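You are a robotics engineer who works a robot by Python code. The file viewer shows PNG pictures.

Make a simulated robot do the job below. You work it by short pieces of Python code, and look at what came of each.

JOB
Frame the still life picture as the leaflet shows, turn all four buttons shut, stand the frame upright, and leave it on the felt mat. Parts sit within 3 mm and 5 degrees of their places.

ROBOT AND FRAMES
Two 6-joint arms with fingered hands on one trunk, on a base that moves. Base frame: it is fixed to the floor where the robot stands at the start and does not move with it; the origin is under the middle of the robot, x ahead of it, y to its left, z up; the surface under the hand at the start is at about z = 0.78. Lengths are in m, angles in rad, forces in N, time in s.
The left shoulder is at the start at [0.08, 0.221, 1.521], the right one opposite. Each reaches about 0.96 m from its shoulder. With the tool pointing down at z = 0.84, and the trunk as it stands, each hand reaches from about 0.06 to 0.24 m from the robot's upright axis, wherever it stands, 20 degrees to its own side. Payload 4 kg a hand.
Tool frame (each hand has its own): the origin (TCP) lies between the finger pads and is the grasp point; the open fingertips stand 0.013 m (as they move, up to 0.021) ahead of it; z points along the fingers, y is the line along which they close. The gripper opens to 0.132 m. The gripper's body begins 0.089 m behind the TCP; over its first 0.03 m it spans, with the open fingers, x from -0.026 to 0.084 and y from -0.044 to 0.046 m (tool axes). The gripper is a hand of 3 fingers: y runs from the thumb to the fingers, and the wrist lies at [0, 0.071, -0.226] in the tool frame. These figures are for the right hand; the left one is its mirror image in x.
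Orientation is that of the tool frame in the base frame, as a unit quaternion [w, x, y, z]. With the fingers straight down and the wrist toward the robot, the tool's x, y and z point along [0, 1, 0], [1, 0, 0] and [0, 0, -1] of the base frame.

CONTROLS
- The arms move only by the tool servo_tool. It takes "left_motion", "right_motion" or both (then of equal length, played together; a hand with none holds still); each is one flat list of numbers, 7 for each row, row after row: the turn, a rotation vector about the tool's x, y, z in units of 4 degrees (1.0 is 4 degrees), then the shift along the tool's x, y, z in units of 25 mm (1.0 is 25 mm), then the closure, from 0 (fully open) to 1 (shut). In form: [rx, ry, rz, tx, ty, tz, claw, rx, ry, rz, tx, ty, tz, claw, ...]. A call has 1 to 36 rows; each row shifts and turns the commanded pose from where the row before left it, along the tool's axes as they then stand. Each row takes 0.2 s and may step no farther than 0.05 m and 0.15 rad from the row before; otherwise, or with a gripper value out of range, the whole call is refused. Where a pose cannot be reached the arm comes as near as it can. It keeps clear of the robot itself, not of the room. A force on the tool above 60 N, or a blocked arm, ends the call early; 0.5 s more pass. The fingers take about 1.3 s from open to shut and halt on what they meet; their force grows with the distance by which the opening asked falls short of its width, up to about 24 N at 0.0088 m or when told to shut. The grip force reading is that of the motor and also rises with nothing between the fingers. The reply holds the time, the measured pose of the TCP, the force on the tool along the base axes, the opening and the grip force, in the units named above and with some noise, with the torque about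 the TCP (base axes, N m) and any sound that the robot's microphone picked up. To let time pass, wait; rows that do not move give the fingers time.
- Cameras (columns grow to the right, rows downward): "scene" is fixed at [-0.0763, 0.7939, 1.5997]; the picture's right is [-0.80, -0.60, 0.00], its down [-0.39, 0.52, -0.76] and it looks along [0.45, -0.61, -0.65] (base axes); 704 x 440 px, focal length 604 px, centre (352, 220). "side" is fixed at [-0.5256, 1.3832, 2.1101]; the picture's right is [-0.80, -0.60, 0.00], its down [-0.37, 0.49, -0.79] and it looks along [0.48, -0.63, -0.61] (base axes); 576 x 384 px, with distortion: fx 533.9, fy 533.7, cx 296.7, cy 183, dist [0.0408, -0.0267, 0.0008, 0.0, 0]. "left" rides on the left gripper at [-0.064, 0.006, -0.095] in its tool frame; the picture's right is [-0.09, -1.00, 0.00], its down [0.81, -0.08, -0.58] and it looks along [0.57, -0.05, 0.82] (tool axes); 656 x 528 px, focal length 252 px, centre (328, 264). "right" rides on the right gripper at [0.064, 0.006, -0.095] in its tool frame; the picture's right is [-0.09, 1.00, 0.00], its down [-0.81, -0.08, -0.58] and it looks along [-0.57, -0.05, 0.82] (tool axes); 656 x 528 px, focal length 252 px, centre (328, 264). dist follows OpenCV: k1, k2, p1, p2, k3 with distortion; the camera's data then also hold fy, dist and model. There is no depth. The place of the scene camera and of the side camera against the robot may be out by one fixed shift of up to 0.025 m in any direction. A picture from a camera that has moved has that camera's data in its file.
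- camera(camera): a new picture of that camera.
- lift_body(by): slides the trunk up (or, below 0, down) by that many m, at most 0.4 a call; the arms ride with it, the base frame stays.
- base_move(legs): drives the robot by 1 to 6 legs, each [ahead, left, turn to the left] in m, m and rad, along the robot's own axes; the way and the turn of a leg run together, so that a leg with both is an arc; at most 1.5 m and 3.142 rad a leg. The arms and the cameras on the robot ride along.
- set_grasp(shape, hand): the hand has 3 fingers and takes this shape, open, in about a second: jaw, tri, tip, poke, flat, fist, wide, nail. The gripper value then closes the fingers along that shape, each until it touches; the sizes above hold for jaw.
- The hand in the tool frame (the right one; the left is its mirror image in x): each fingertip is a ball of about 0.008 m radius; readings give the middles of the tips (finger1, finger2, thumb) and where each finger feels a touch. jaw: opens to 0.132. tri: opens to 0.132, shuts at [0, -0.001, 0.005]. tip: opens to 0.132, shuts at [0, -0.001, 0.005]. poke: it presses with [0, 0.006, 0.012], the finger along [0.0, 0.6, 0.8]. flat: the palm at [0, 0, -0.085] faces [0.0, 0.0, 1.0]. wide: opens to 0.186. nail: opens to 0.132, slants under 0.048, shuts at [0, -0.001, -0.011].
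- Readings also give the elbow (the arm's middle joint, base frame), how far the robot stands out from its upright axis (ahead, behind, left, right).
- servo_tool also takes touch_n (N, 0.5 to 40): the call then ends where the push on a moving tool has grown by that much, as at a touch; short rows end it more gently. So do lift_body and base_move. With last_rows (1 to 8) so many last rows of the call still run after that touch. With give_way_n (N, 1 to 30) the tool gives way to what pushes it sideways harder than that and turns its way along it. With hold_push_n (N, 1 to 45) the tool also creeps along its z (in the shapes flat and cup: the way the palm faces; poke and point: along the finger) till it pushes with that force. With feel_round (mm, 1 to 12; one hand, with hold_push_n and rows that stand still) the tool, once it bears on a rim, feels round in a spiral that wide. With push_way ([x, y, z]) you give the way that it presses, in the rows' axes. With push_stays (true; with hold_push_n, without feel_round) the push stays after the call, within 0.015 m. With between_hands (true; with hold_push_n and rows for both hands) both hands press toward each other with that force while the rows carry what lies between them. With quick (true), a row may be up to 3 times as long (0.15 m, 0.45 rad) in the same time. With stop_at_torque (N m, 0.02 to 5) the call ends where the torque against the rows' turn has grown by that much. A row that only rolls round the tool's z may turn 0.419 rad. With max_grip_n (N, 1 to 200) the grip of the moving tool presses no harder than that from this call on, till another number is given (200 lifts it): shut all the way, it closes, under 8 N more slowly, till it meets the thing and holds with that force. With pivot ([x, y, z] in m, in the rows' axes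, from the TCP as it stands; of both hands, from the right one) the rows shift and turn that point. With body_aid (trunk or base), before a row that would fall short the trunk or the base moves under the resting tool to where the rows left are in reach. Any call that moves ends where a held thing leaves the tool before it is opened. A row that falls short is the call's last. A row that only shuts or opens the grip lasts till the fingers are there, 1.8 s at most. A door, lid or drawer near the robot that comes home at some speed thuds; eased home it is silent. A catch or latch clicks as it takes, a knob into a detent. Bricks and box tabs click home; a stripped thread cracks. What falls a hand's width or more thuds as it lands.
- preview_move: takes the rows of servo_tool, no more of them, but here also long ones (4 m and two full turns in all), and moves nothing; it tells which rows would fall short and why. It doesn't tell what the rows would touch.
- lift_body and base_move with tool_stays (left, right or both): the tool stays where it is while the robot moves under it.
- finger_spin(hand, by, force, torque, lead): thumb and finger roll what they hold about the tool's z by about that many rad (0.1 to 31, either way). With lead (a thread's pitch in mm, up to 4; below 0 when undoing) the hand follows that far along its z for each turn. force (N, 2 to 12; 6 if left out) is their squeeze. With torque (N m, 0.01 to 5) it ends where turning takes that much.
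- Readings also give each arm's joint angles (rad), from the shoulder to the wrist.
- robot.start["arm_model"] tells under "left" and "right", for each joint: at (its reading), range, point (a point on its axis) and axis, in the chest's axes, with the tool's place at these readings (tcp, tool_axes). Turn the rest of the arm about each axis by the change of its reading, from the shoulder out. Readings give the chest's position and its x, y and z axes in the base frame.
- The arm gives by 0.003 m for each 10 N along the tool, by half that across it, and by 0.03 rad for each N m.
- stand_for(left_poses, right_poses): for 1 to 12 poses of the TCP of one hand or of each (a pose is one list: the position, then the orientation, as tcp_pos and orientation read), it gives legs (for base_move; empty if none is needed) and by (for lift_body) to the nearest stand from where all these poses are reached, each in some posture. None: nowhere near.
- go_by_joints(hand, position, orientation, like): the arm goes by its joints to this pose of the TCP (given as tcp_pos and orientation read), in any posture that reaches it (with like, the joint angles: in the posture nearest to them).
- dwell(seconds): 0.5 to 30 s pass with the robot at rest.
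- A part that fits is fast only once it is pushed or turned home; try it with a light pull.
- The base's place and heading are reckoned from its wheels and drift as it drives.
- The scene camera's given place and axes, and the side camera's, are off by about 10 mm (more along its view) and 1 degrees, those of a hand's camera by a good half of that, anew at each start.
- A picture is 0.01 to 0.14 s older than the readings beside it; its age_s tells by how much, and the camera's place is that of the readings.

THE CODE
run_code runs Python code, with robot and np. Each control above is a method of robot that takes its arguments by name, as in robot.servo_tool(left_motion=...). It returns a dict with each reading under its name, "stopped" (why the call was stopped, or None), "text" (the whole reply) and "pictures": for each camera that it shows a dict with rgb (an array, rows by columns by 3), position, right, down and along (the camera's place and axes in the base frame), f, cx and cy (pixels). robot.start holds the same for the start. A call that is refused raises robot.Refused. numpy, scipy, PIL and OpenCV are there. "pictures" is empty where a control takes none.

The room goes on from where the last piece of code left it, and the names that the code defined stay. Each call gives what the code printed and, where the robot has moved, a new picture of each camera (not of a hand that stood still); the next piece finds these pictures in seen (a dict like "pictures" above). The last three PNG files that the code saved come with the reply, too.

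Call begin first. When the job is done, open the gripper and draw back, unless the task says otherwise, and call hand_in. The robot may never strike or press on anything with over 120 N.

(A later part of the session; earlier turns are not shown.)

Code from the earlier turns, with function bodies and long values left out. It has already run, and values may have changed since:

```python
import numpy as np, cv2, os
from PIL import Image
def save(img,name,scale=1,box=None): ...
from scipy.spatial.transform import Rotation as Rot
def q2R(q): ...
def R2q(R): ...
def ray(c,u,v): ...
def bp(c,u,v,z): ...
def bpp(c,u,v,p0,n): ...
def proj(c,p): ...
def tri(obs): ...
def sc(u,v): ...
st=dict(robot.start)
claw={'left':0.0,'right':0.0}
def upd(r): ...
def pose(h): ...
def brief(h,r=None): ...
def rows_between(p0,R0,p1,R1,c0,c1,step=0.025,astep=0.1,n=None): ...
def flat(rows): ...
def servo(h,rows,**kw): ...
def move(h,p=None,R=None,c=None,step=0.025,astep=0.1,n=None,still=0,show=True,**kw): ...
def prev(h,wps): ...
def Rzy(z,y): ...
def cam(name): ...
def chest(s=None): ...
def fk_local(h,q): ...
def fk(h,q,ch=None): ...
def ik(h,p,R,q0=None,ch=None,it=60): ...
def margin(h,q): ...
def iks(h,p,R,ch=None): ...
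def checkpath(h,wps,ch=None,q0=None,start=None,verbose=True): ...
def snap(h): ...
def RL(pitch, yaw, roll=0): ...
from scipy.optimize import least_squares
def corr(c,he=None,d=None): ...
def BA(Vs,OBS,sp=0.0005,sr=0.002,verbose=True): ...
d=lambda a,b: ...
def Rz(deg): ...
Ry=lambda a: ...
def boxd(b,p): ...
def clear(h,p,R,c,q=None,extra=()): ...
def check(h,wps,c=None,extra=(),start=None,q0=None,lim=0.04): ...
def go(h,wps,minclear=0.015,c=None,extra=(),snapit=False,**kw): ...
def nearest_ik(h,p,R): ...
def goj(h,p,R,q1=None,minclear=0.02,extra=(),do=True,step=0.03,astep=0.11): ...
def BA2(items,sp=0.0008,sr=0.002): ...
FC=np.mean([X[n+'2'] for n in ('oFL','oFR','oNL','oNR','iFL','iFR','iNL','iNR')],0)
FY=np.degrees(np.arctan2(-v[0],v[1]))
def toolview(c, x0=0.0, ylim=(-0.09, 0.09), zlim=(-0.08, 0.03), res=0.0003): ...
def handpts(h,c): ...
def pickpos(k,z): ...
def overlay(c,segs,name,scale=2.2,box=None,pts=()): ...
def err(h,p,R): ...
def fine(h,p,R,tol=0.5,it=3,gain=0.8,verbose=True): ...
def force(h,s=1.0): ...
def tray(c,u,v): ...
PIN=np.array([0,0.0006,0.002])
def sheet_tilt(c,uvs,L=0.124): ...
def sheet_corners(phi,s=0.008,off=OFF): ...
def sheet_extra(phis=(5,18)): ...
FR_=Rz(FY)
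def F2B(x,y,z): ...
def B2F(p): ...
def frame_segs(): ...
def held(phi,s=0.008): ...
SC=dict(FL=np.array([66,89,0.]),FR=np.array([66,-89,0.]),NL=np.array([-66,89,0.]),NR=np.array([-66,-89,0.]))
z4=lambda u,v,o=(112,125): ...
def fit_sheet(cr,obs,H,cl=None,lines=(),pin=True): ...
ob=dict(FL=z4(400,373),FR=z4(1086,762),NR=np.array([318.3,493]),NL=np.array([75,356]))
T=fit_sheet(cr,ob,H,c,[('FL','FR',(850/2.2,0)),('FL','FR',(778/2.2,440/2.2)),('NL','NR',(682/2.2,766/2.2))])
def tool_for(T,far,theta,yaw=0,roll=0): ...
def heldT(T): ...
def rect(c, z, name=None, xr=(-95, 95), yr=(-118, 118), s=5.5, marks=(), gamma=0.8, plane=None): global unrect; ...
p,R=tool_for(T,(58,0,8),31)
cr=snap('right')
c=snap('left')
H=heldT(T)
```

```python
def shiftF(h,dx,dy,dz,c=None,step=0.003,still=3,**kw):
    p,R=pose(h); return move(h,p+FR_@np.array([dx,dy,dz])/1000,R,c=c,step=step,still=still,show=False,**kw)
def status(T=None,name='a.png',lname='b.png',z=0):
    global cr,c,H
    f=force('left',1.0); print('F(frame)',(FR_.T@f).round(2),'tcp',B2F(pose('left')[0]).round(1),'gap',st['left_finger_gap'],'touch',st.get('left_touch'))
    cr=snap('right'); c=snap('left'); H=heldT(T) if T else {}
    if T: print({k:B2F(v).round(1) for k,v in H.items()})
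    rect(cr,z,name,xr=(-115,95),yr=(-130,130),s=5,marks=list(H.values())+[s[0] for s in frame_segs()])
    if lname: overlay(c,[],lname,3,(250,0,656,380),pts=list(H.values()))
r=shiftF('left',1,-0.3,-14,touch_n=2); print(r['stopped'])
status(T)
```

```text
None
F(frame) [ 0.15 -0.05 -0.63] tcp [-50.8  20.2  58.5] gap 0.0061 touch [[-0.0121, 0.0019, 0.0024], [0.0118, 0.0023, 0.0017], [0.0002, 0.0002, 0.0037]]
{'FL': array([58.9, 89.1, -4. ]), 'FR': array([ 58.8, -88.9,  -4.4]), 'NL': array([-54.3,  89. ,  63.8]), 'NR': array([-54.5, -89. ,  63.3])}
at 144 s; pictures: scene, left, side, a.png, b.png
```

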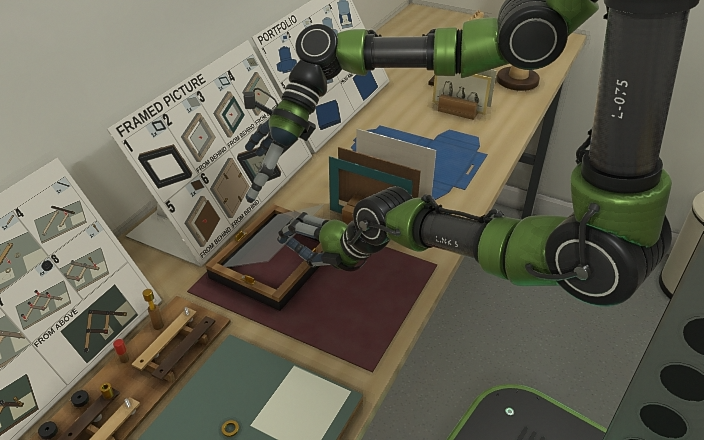

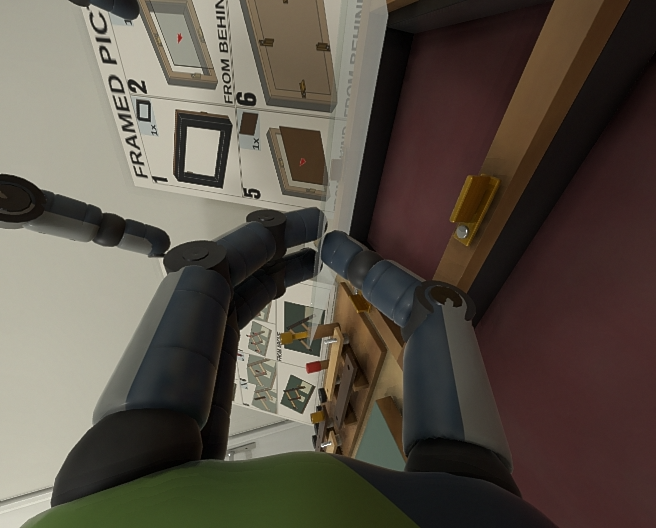

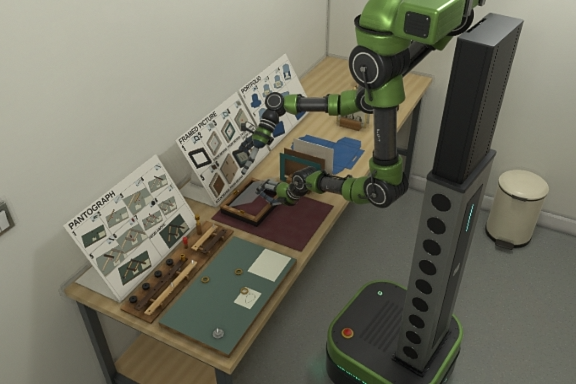

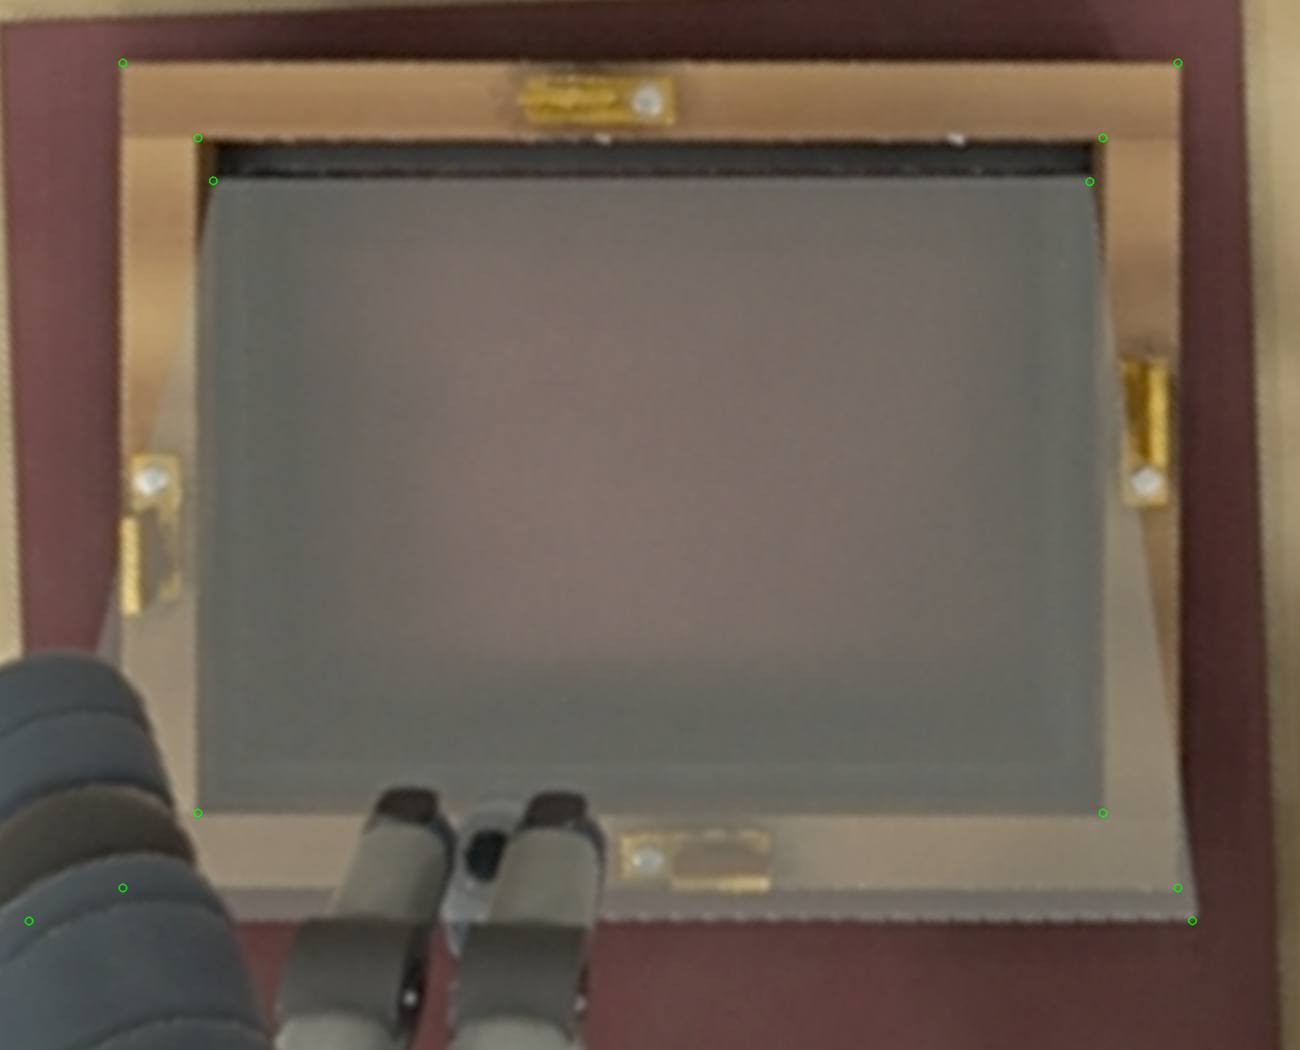

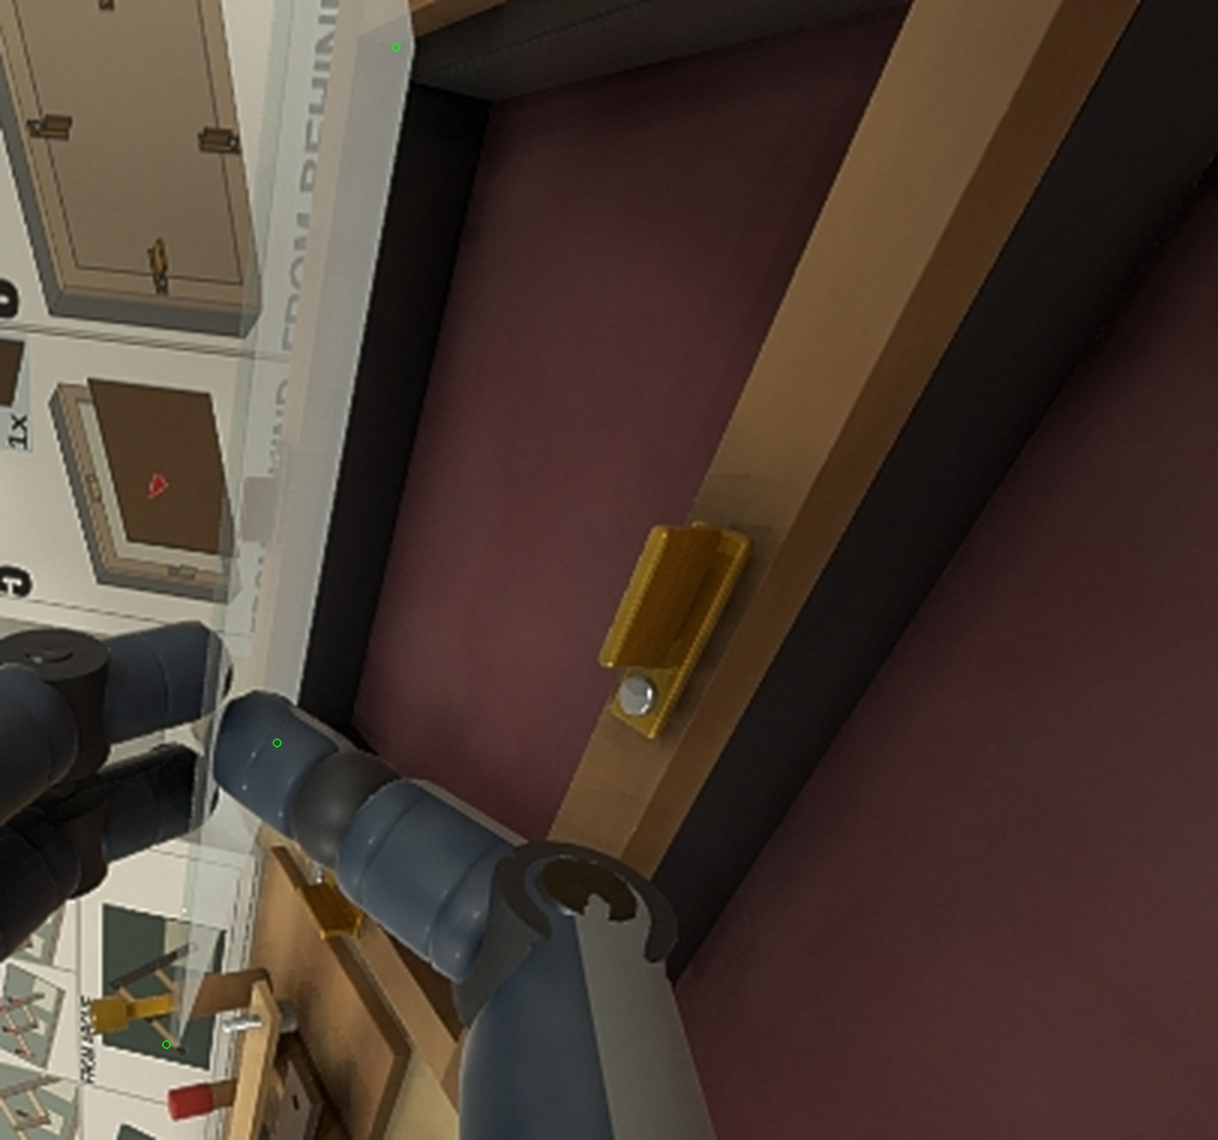

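```python
r=shiftF('left',3,0,-10,touch_n=2); print(r['stopped'])
status(T)
```

```text
None
F(frame) [ 0.06 -0.08 -0.19] tcp [-48.8  19.4  47.7] gap 0.0062 touch [[-0.0113, 0.0011, 0.0031], [0.0118, 0.002, 0.0026], [0.0001, 0.0003, 0.0017]]
{'FL': array([ 61. ,  88.3, -14.8]), 'FR': array([ 60.8, -89.7, -15.2]), 'NL': array([-52.3,  88.3,  53. ]), 'NR': array([-52.5, -89.7,  52.5])}
at 147 s; pictures: scene, left, side, a.png, b.png
```

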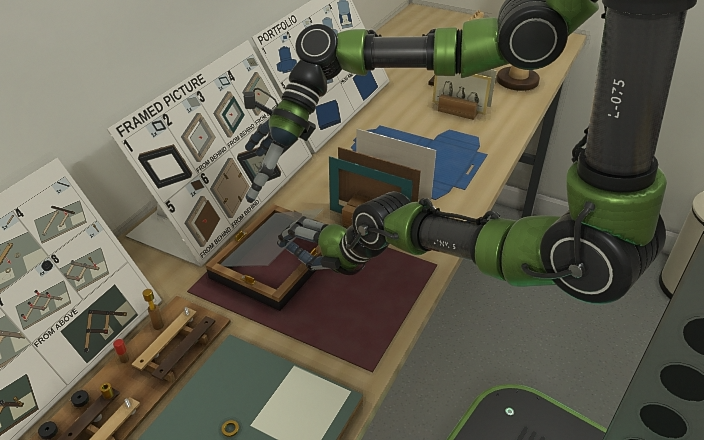

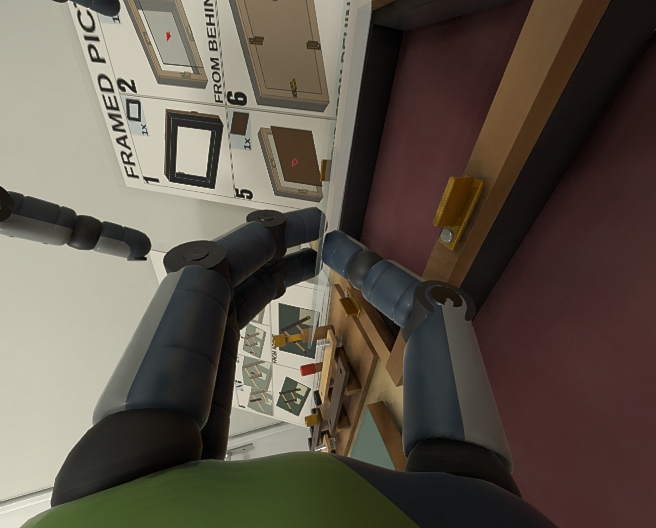

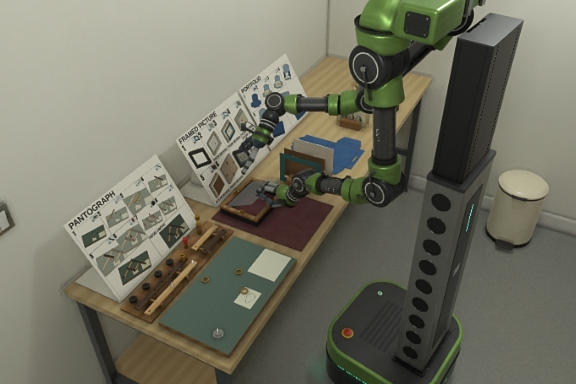

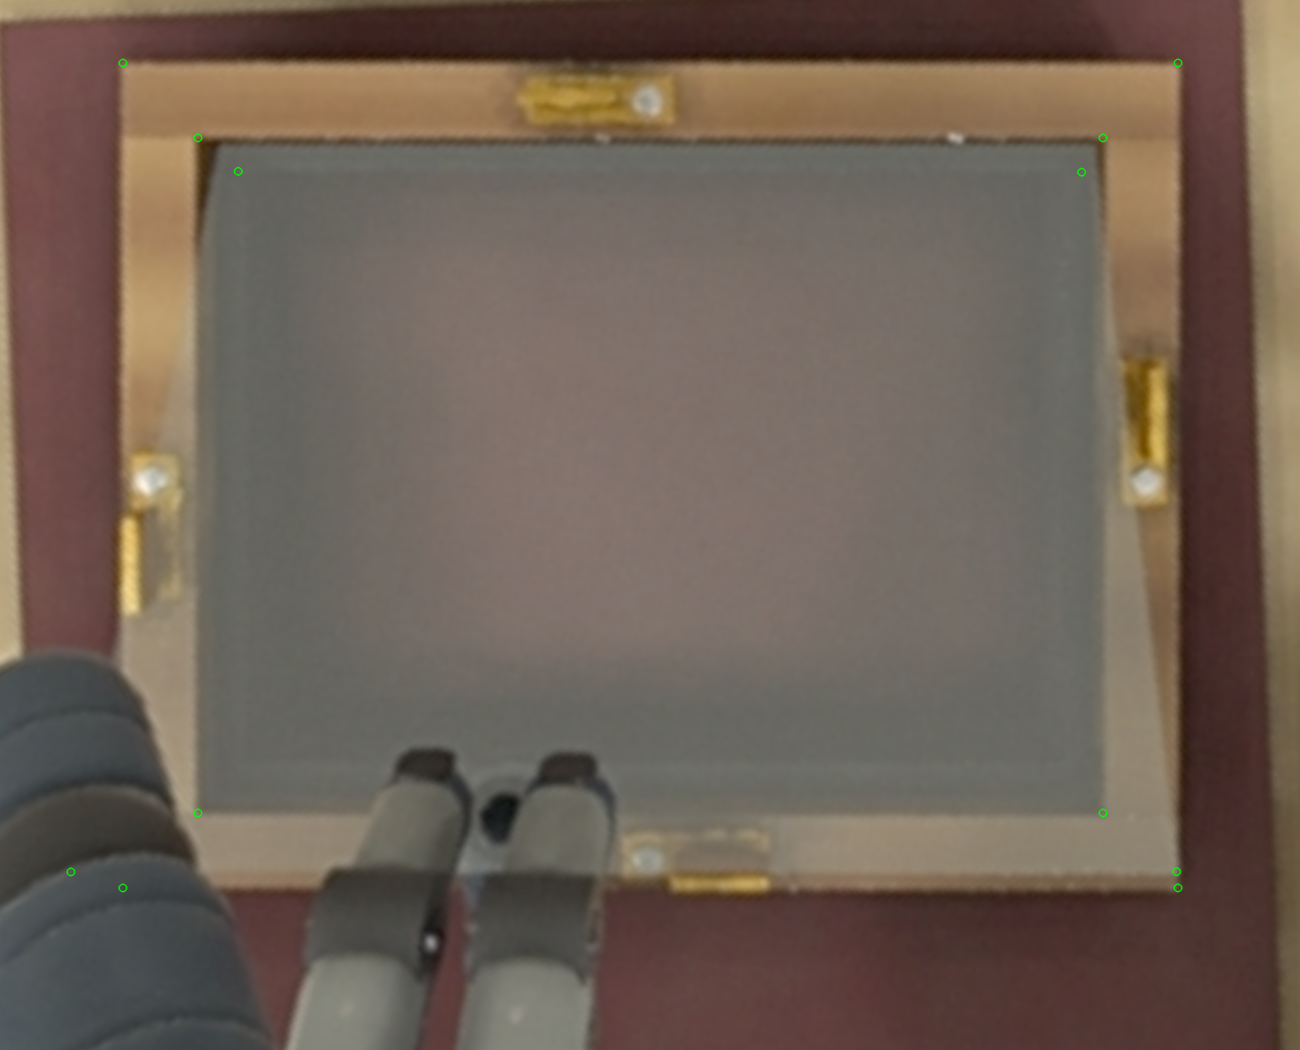

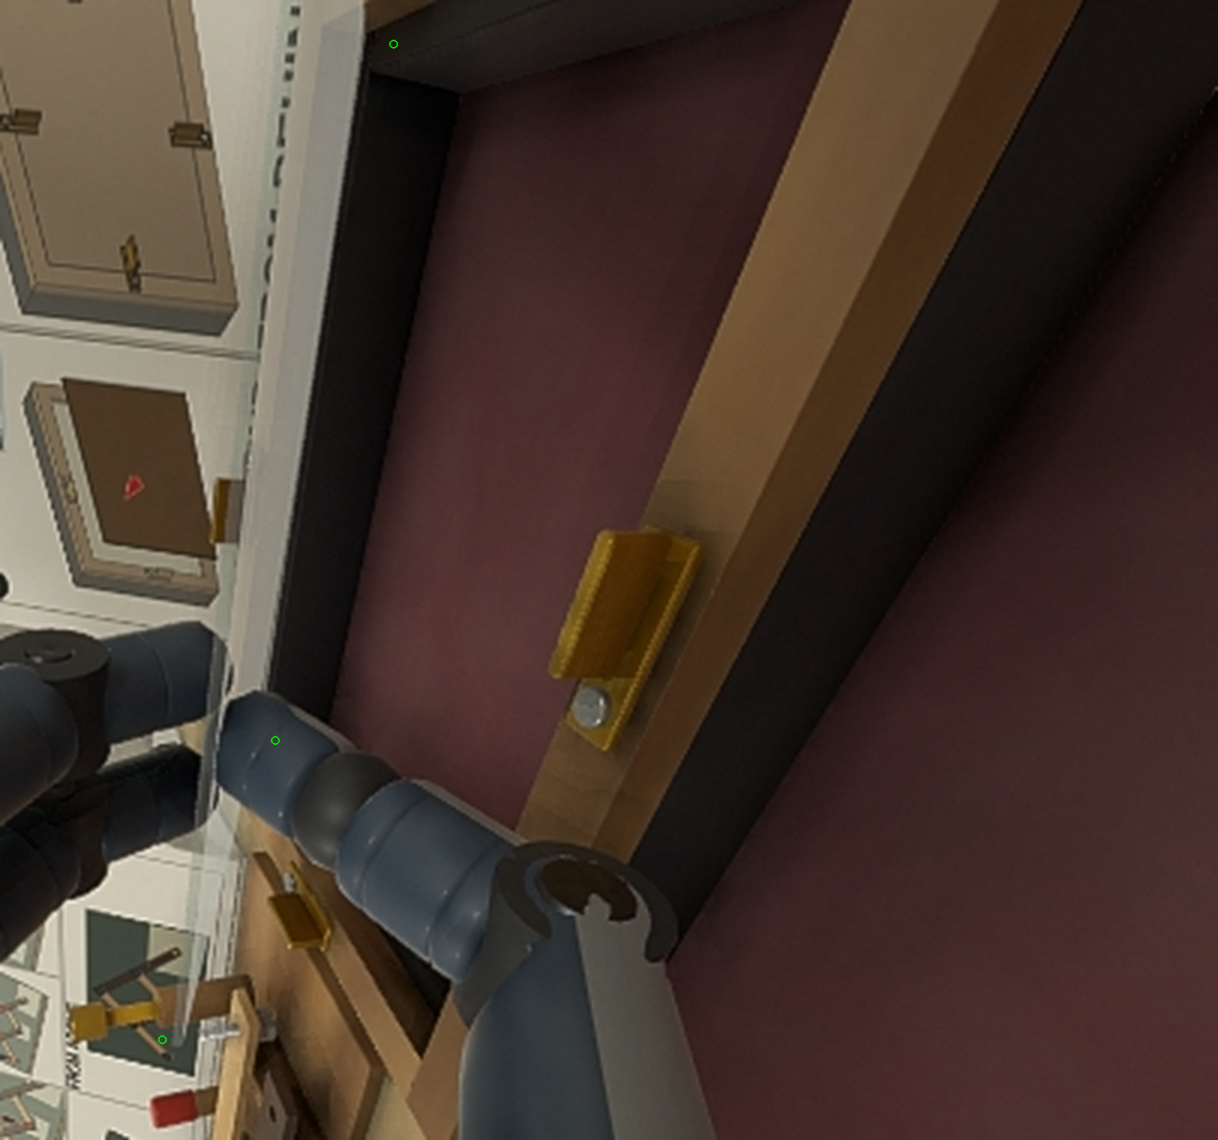

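```python
def armpts(h,p,R,c,q):
    pts=[(p+R@x,r) for x,r,n in handpts(h,c)]; J=fk(h,q)[2]
    return pts+[(J[3],0.085)]+[(J[4]+(J[5]-J[4])*a,0.058) for a in np.linspace(0,0.8,5)]
def hh(pl,Rl,cl,pr,Rr,cr_):
    ql,_=ik('left',np.array(pl),Rl); qr,_=ik('right',np.array(pr),Rr)
    A=armpts('left',np.array(pl),Rl,cl,ql); B=armpts('right',np.array(pr),Rr,cr_,qr)
    return round(min(np.linalg.norm(a-b)-ra-rb for a,ra in A for b,rb in B),3)
def thumb_tool(cl): return np.array([0,-(0.0745-0.0655*cl),0.0042]) if cl<0.97 else np.array([0,-0.007,0.0013])
def thumb_pose(x,y,z,t,cl):
    R=RL(t,FY,90); return F2B(x,y,z)-R@thumb_tool(cl),R
def stage(A,theta,rho):
    a=np.radians(theta)-np.arcsin(8/rho); return A[0]-rho*np.cos(a),A[1]+rho*np.sin(a)
p,R=pose('left'); c_now=B2F(p+R@np.array(st['left_fingertips'][2])); print(c_now,np.hypot(c_now[0]-66,c_now[2]+9))
A=(66,-9)
ST=[(*stage(A,22,129),30,0.88),(*stage(A,18,132),42,0.76),(*stage(A,12.5,135.5),58,0.55)]
ROBS2=([0.675,0.13,0.975],RL(55,55,180))
for x,z,t,cl in ST:
    pp,RR=thumb_pose(x,19.7,z,t,cl); print(round(x,1),round(z,1),t,cl,'hh',hh(pp,RR,cl,*ROBS2,0),hh(pp,RR,cl,*pose('right'),0),ik('left',pp,RR)[0].round(2),{k:round(v[0],3) for k,v in clear('left',pp,RR,cl).items()})
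go('right',[ROBS2])
```

```text
[-49.5797  19.1436  41.2212] 126.01923313590532
-56.4 31.8 30 0.88 hh 0.097 0.06 [-0.11 -0.21  0.    1.58 -0.1  -1.03  0.28] {'table': np.float64(0.054), 'frame': np.float64(0.019), 'rack': np.float64(0.107), 'leaf': np.float64(0.175), 'panto': np.float64(0.124), 'board': np.float64(0.182)}
-61.8 24.1 42 0.76 hh 0.082 0.045 [-0.08 -0.12  0.    1.57 -0.03 -1.32  0.22] {'table': np.float64(0.051), 'frame': np.float64(0.014), 'rack': np.float64(0.107), 'leaf': np.float64(0.165), 'panto': np.float64(0.125), 'board': np.float64(0.187)}
-67.8 12.5 58 0.55 hh 0.06 0.005 [-0.04  0.06  0.    1.43  0.02 -1.62  0.17] {'table': np.float64(0.039), 'frame': np.float64(0.002), 'rack': np.float64(0.106), 'leaf': np.float64(0.139), 'panto': np.float64(0.125), 'board': np.float64(0.186)}
to [0.675 0.13  0.975] q [-0.34  0.79  0.52  0.91 -1.43  0.52] mg 0.48 err 0.0002 jump 0.16 
right p [0.6772 0.1303 0.976 ] z [ 0.336  0.47  -0.816] y [ 0.816 -0.578  0.003] F [0.7, 0.6, -0.4] T [-0.02, 0.02, 0.03] gap 0.1317 grip 0.1 stop None
at 148 s; pictures: scene, right, side
```

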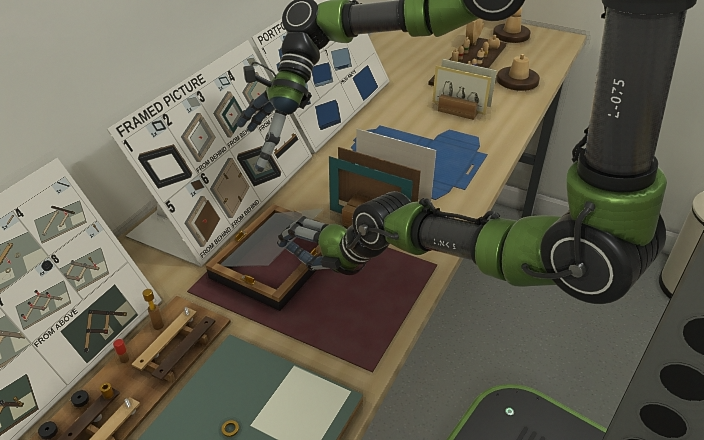

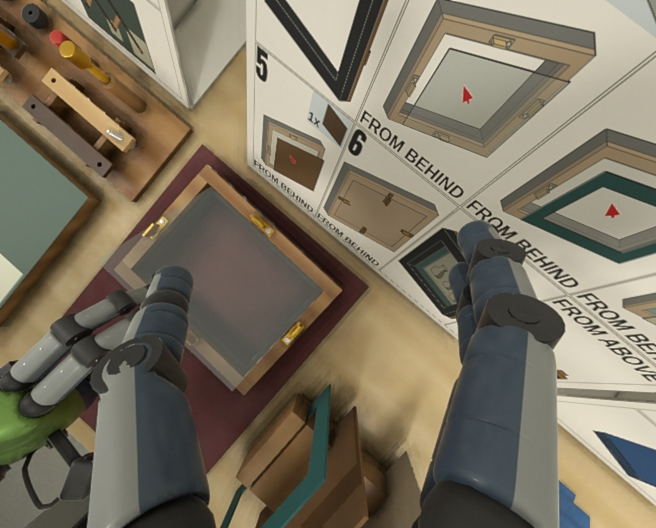

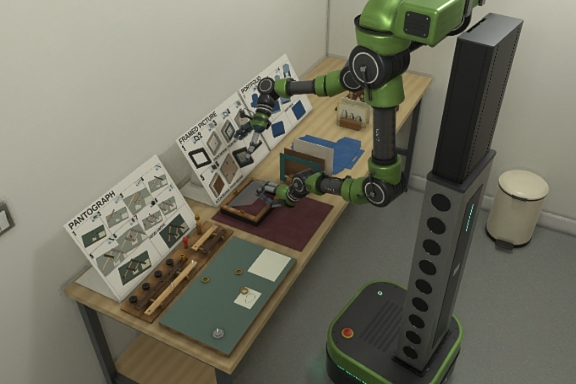

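```python
def thumbF():
    p,R=pose('left'); return B2F(p+R@np.array(st['left_fingertips'][2]))
def thumb_to(x,y,z,t,cl,n=8,**kw):
    # the thumb's centre goes on a straight line while the hand pitches and opens
    p0,R0=pose('left'); c0=claw['left']; a=p0+R0@thumb_tool(c0); b=F2B(x,y,z); R1=RL(t,FY,90); rv=Rot.from_matrix(R0.T@R1).as_rotvec()
    rows=[]; pp,RR=p0,R0
    m=max(1,int(abs(cl-c0)/0.028)); 
    for i in range(1,n+1):
        s=i/n; ci=c0+(cl-c0)*s; Ri=R0@Rot.from_rotvec(rv*s).as_matrix(); pi=a+(b-a)*s-Ri@(thumb_tool(c0)*(1-s)+thumb_tool(cl)*s)
        cq=c0+(cl-c0)*np.floor(s*m+1e-6)/m
        rows+=rows_between(pp,RR,pi,Ri,cq,cq,n=1); pp,RR=pi,Ri
    rows+=[[0]*6+[cl]]*3
    r=servo('left',rows,**kw); print('thumb',thumbF().round(1),'want',np.round([x,y,z],1),r['stopped'],[l for l in r['text'].split('\n') if 'sound' in l.lower() or 'hear' in l.lower()])
    return r
r=move('left',c=0.91,n=1,still=3); print(thumbF())
x,z,t,cl=ST[0]
r=thumb_to(x,19.7,z,t,cl,n=8)
status(None)
```

```text
left p [0.5245 0.2113 0.8643] z [ 0.944  0.1   -0.313] y [0.308 0.065 0.949] F [1.2, -0.1, -0.1] T [0.01, 0.01, 0.0] gap 0.0103 grip 0.0 stop None
[-48.9089  20.528   38.2702]
thumb [-54.5  18.   37.1] want [-56.4  19.7  31.8] None []
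F(frame) [-0.06  0.08 -0.14] tcp [-50.2  17.9  48.9] gap 0.0142 touch [[-0.0105, 0.0015, 0.0028], [0.0119, 0.0017, 0.0028], [0.0003, 0.0002, 0.0015]]
at 153 s; pictures: scene, left, side, a.png, b.png
```

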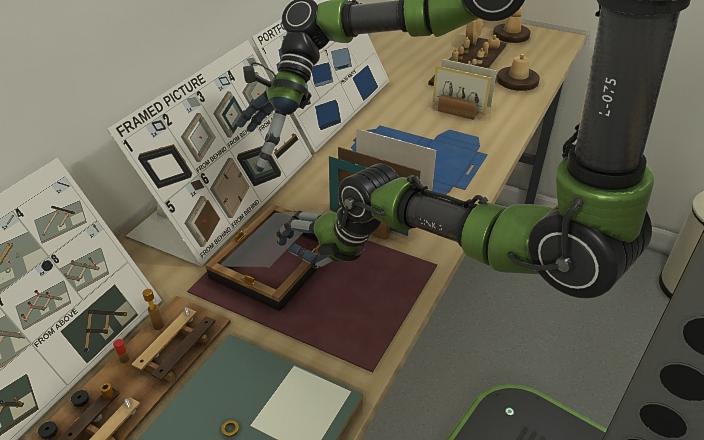

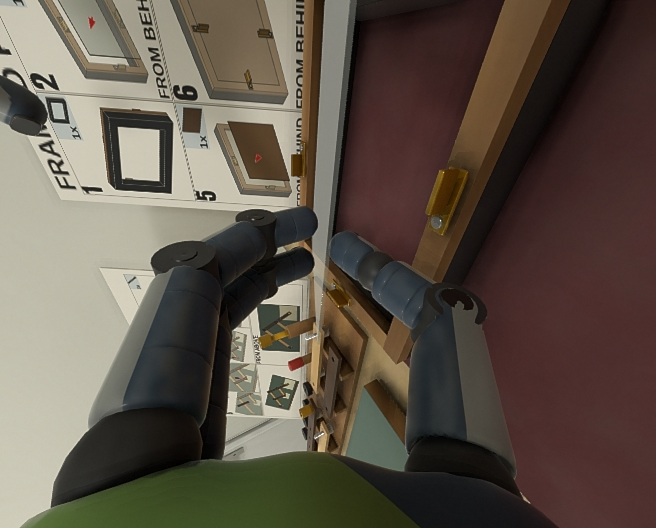

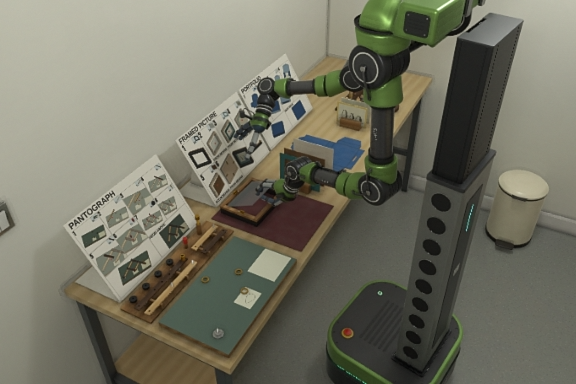

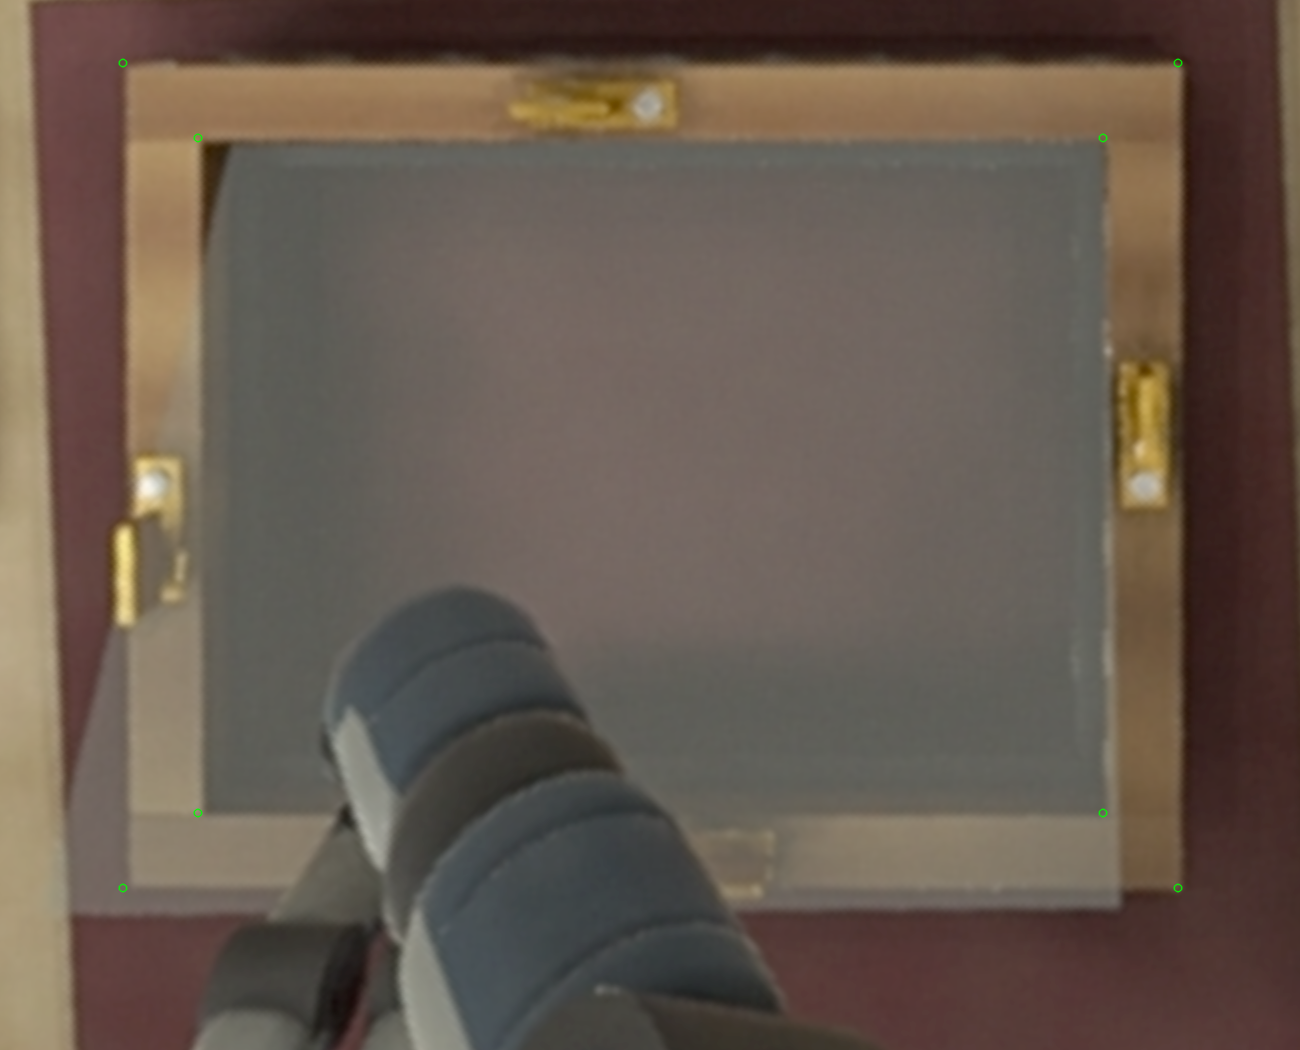

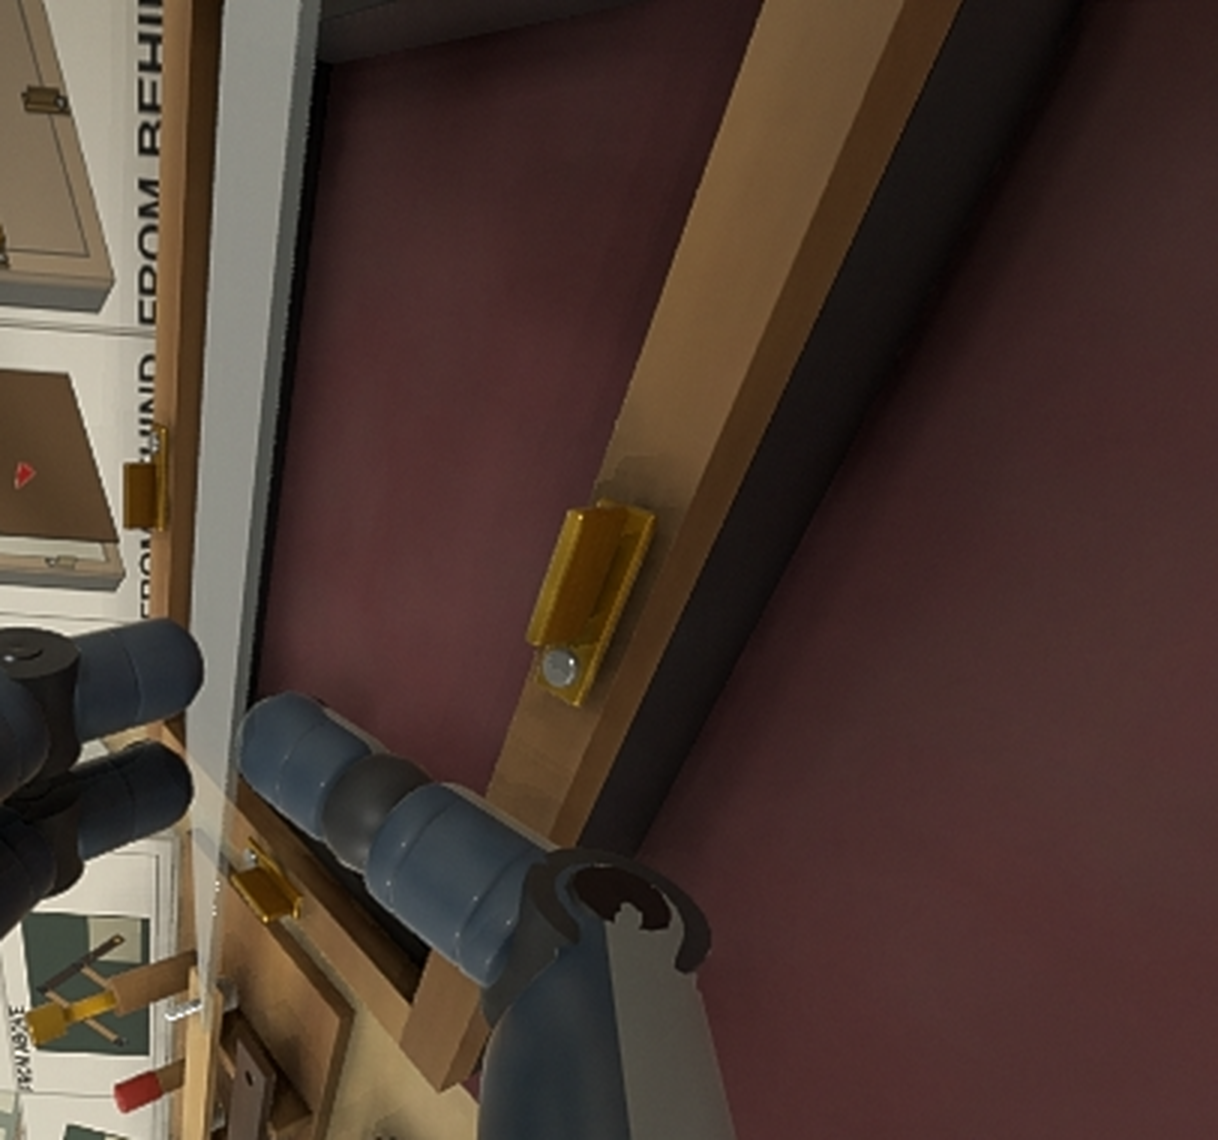

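```python
print(st['left_fingertips'],st['left_finger_gap'],claw)
def near_corner(c,uv,A=(66,-9),L=132):
    o,d=ray(corr(c),*uv); o=B2F(o); d=FR_.T@d; oo=np.array([o[0]-A[0],o[2]-A[1]]); dd=d[[0,2]]
    a=dd@dd;b=2*oo@dd;cc=oo@oo-L*L; ts=[(-b+s*np.sqrt(b*b-4*a*cc))/(2*a) for s in (1,-1)]
    return [(o+t*d).round(1) for t in ts]
print(near_corner(cr,unrect(1121,907)),B2F(corr(cr)['position']))
o,d=ray(corr(cr),*unrect(1121,907)); 
for z in (42,45,48): print(B2F(bp(corr(cr),*unrect(1121,907),FC[2]+z/1000)))
```

```text
[[-0.0121, 0.0112, 0.0043], [0.0122, 0.0117, 0.0043], [0.0001, -0.0125, 0.0021]] 0.0142 {'left': 0.88, 'right': 0.0}
[array([-49.1, -91.9,  55.7]), array([-37.6, -91.2,  72.9])] [102.0238 -82.5472 281.1332]
[-58.2334 -92.4581  42.    ]
[-56.2229 -92.3337  45.    ]
[-54.2124 -92.2094  48.    ]
at 153 s; pictures: none, as the robot has not moved
```

```python
x,z,t,cl=ST[1]
r=thumb_to(x+0.5,20.3,z,t,cl,n=10); print(st['left_fingertips'])
status(None)
```

```text
thumb [-63.4  21.5  21.9] want [-61.3  20.3  24.1] None []
[[-0.0117, 0.0238, 0.0046], [0.0119, 0.0242, 0.0049], [0.0005, -0.0262, 0.0043]]
F(frame) [-0.07 -0.24 -0.42] tcp [-48.8  20.9  44.3] gap 0.0323 touch [[-0.0105, 0.0015, 0.0028], [0.0119, 0.0017, 0.0028], [0.0003, 0.0002, 0.0015]]
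at 157 s; pictures: scene, left, side, a.png, b.png
```

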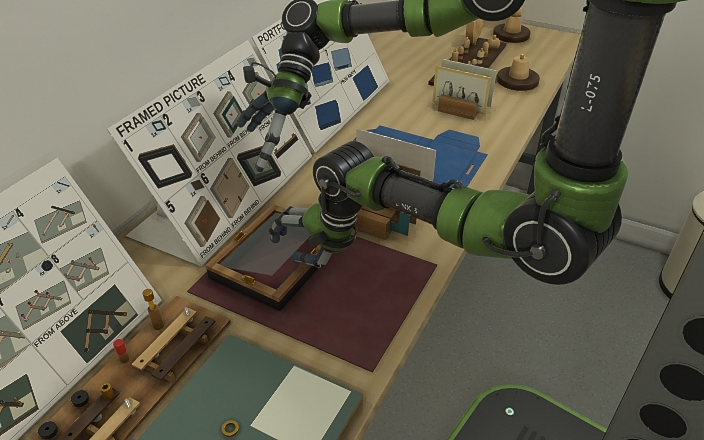

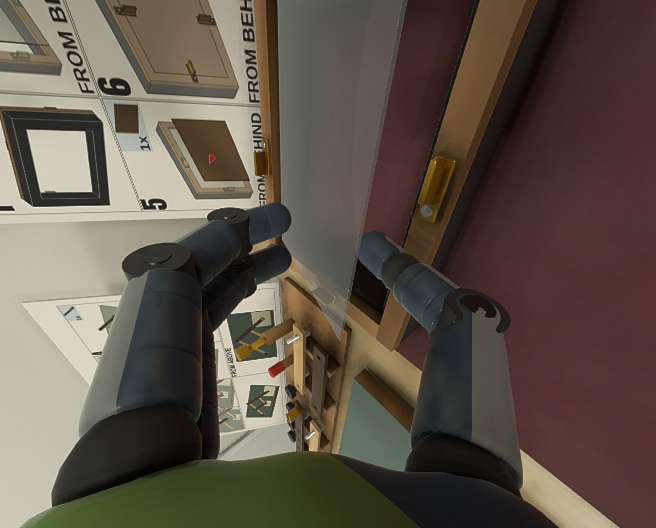

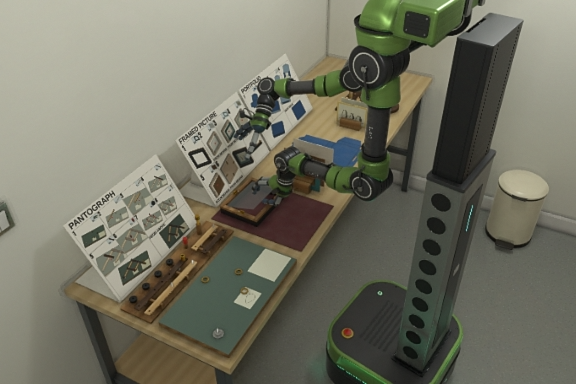

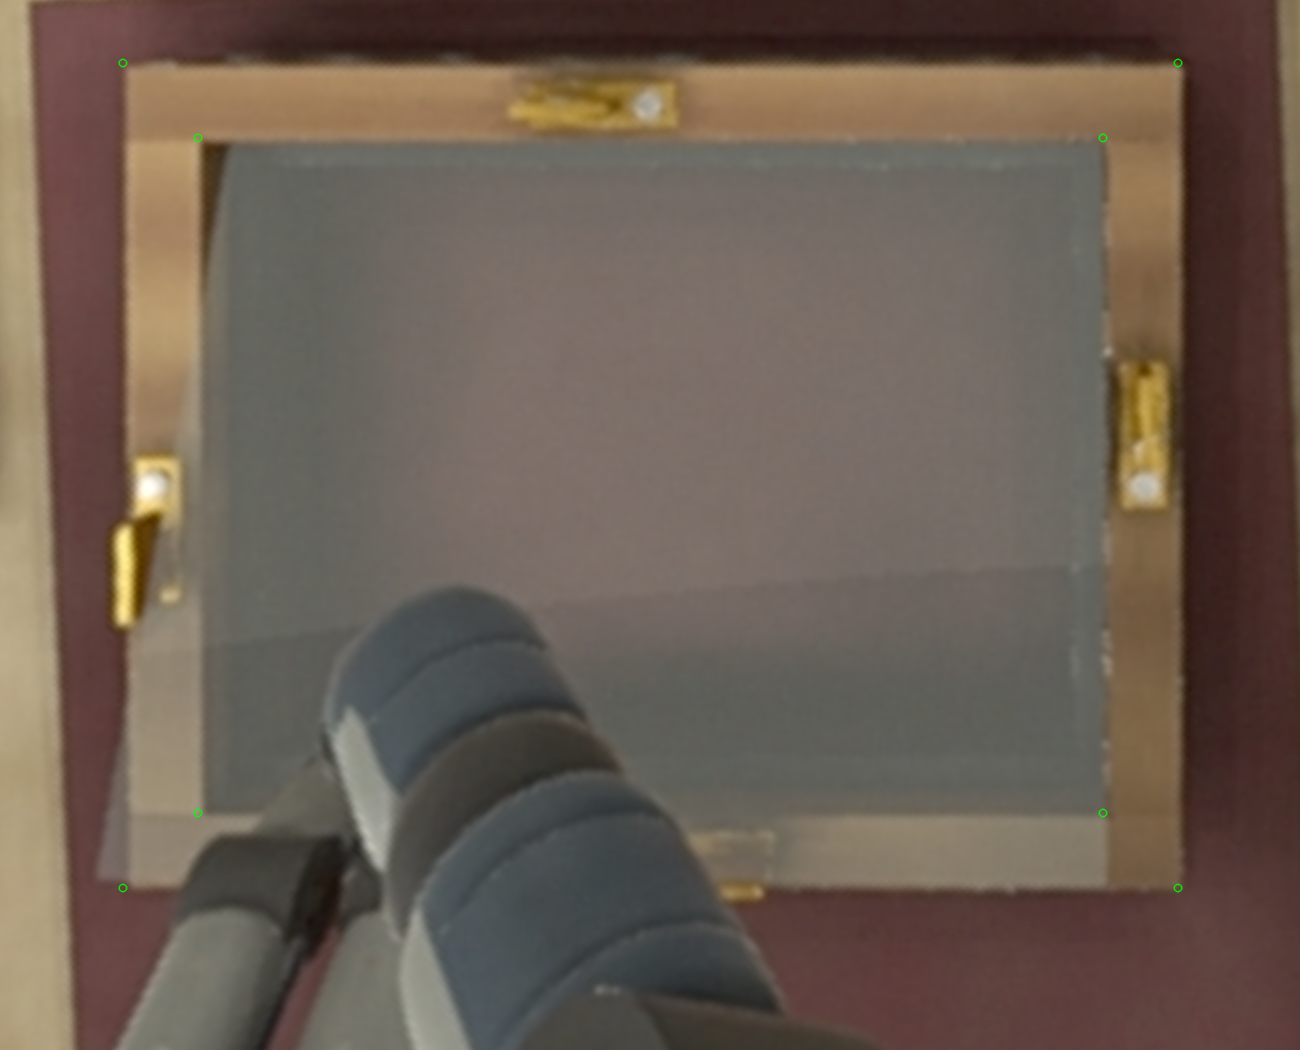

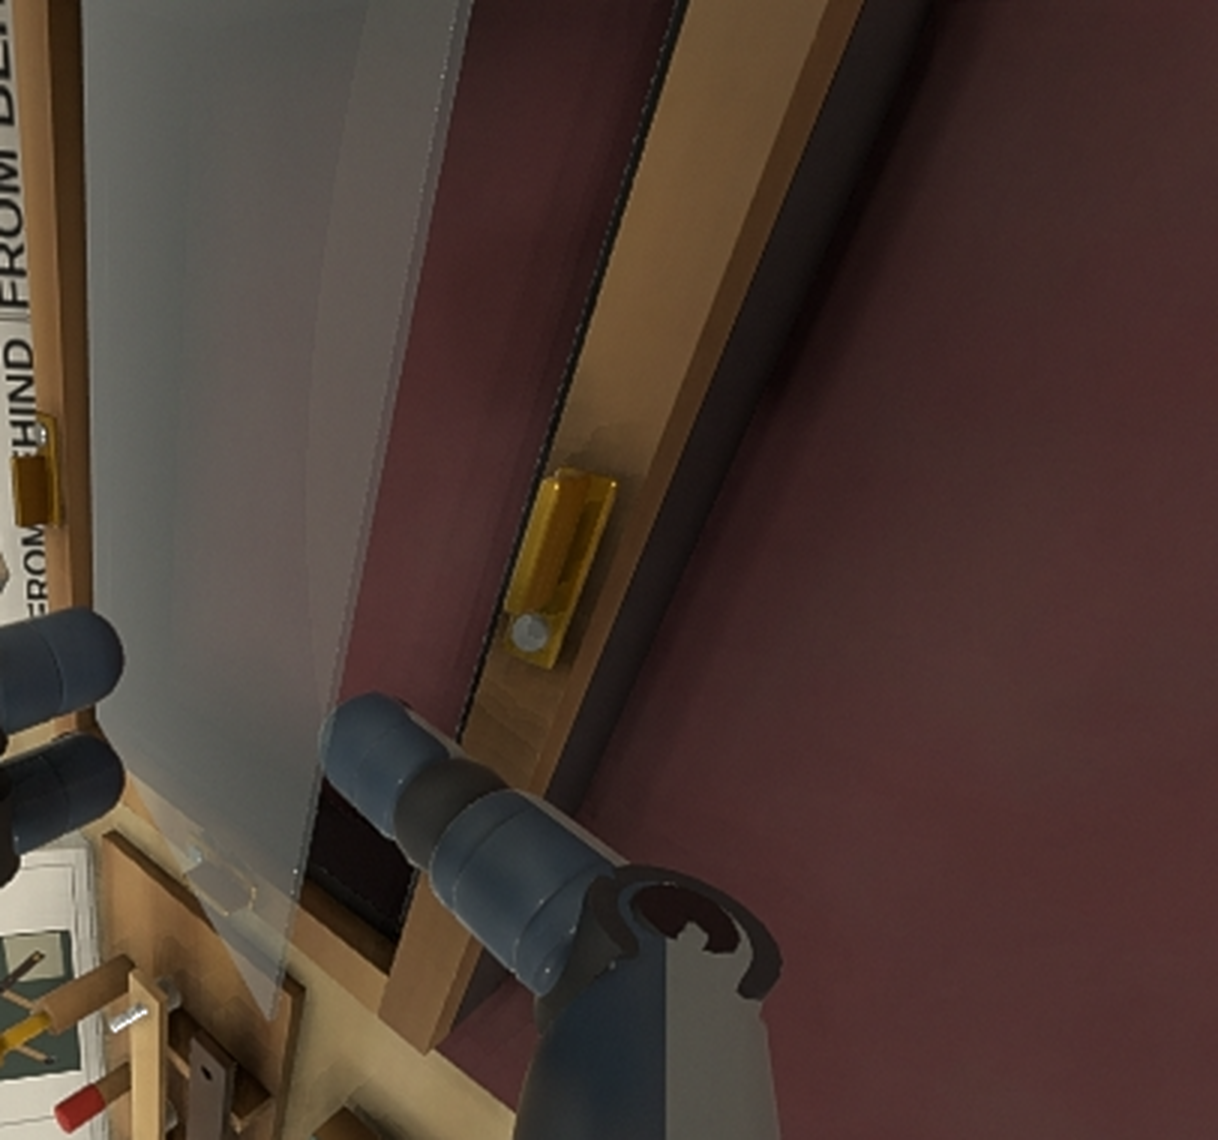

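```python
r=thumb_to(-66.5,21.3,12.5,54,0.64,n=10); print(st['left_fingertips'])
status(None)
```

```text
thumb [-68.3  21.3  12.5] want [-66.5  21.3  12.5] None []
[[-0.0117, 0.0316, 0.0042], [0.0122, 0.0319, 0.0051], [0.0003, -0.0335, 0.0037]]
F(frame) [-0.31 -0.06 -0.22] tcp [-43.1  21.2  34.9] gap 0.0479 touch [[-0.0105, 0.0015, 0.0028], [0.0119, 0.0017, 0.0028], [0.0003, 0.0002, 0.0015]]
at 160 s; pictures: scene, left, side, a.png, b.png
```

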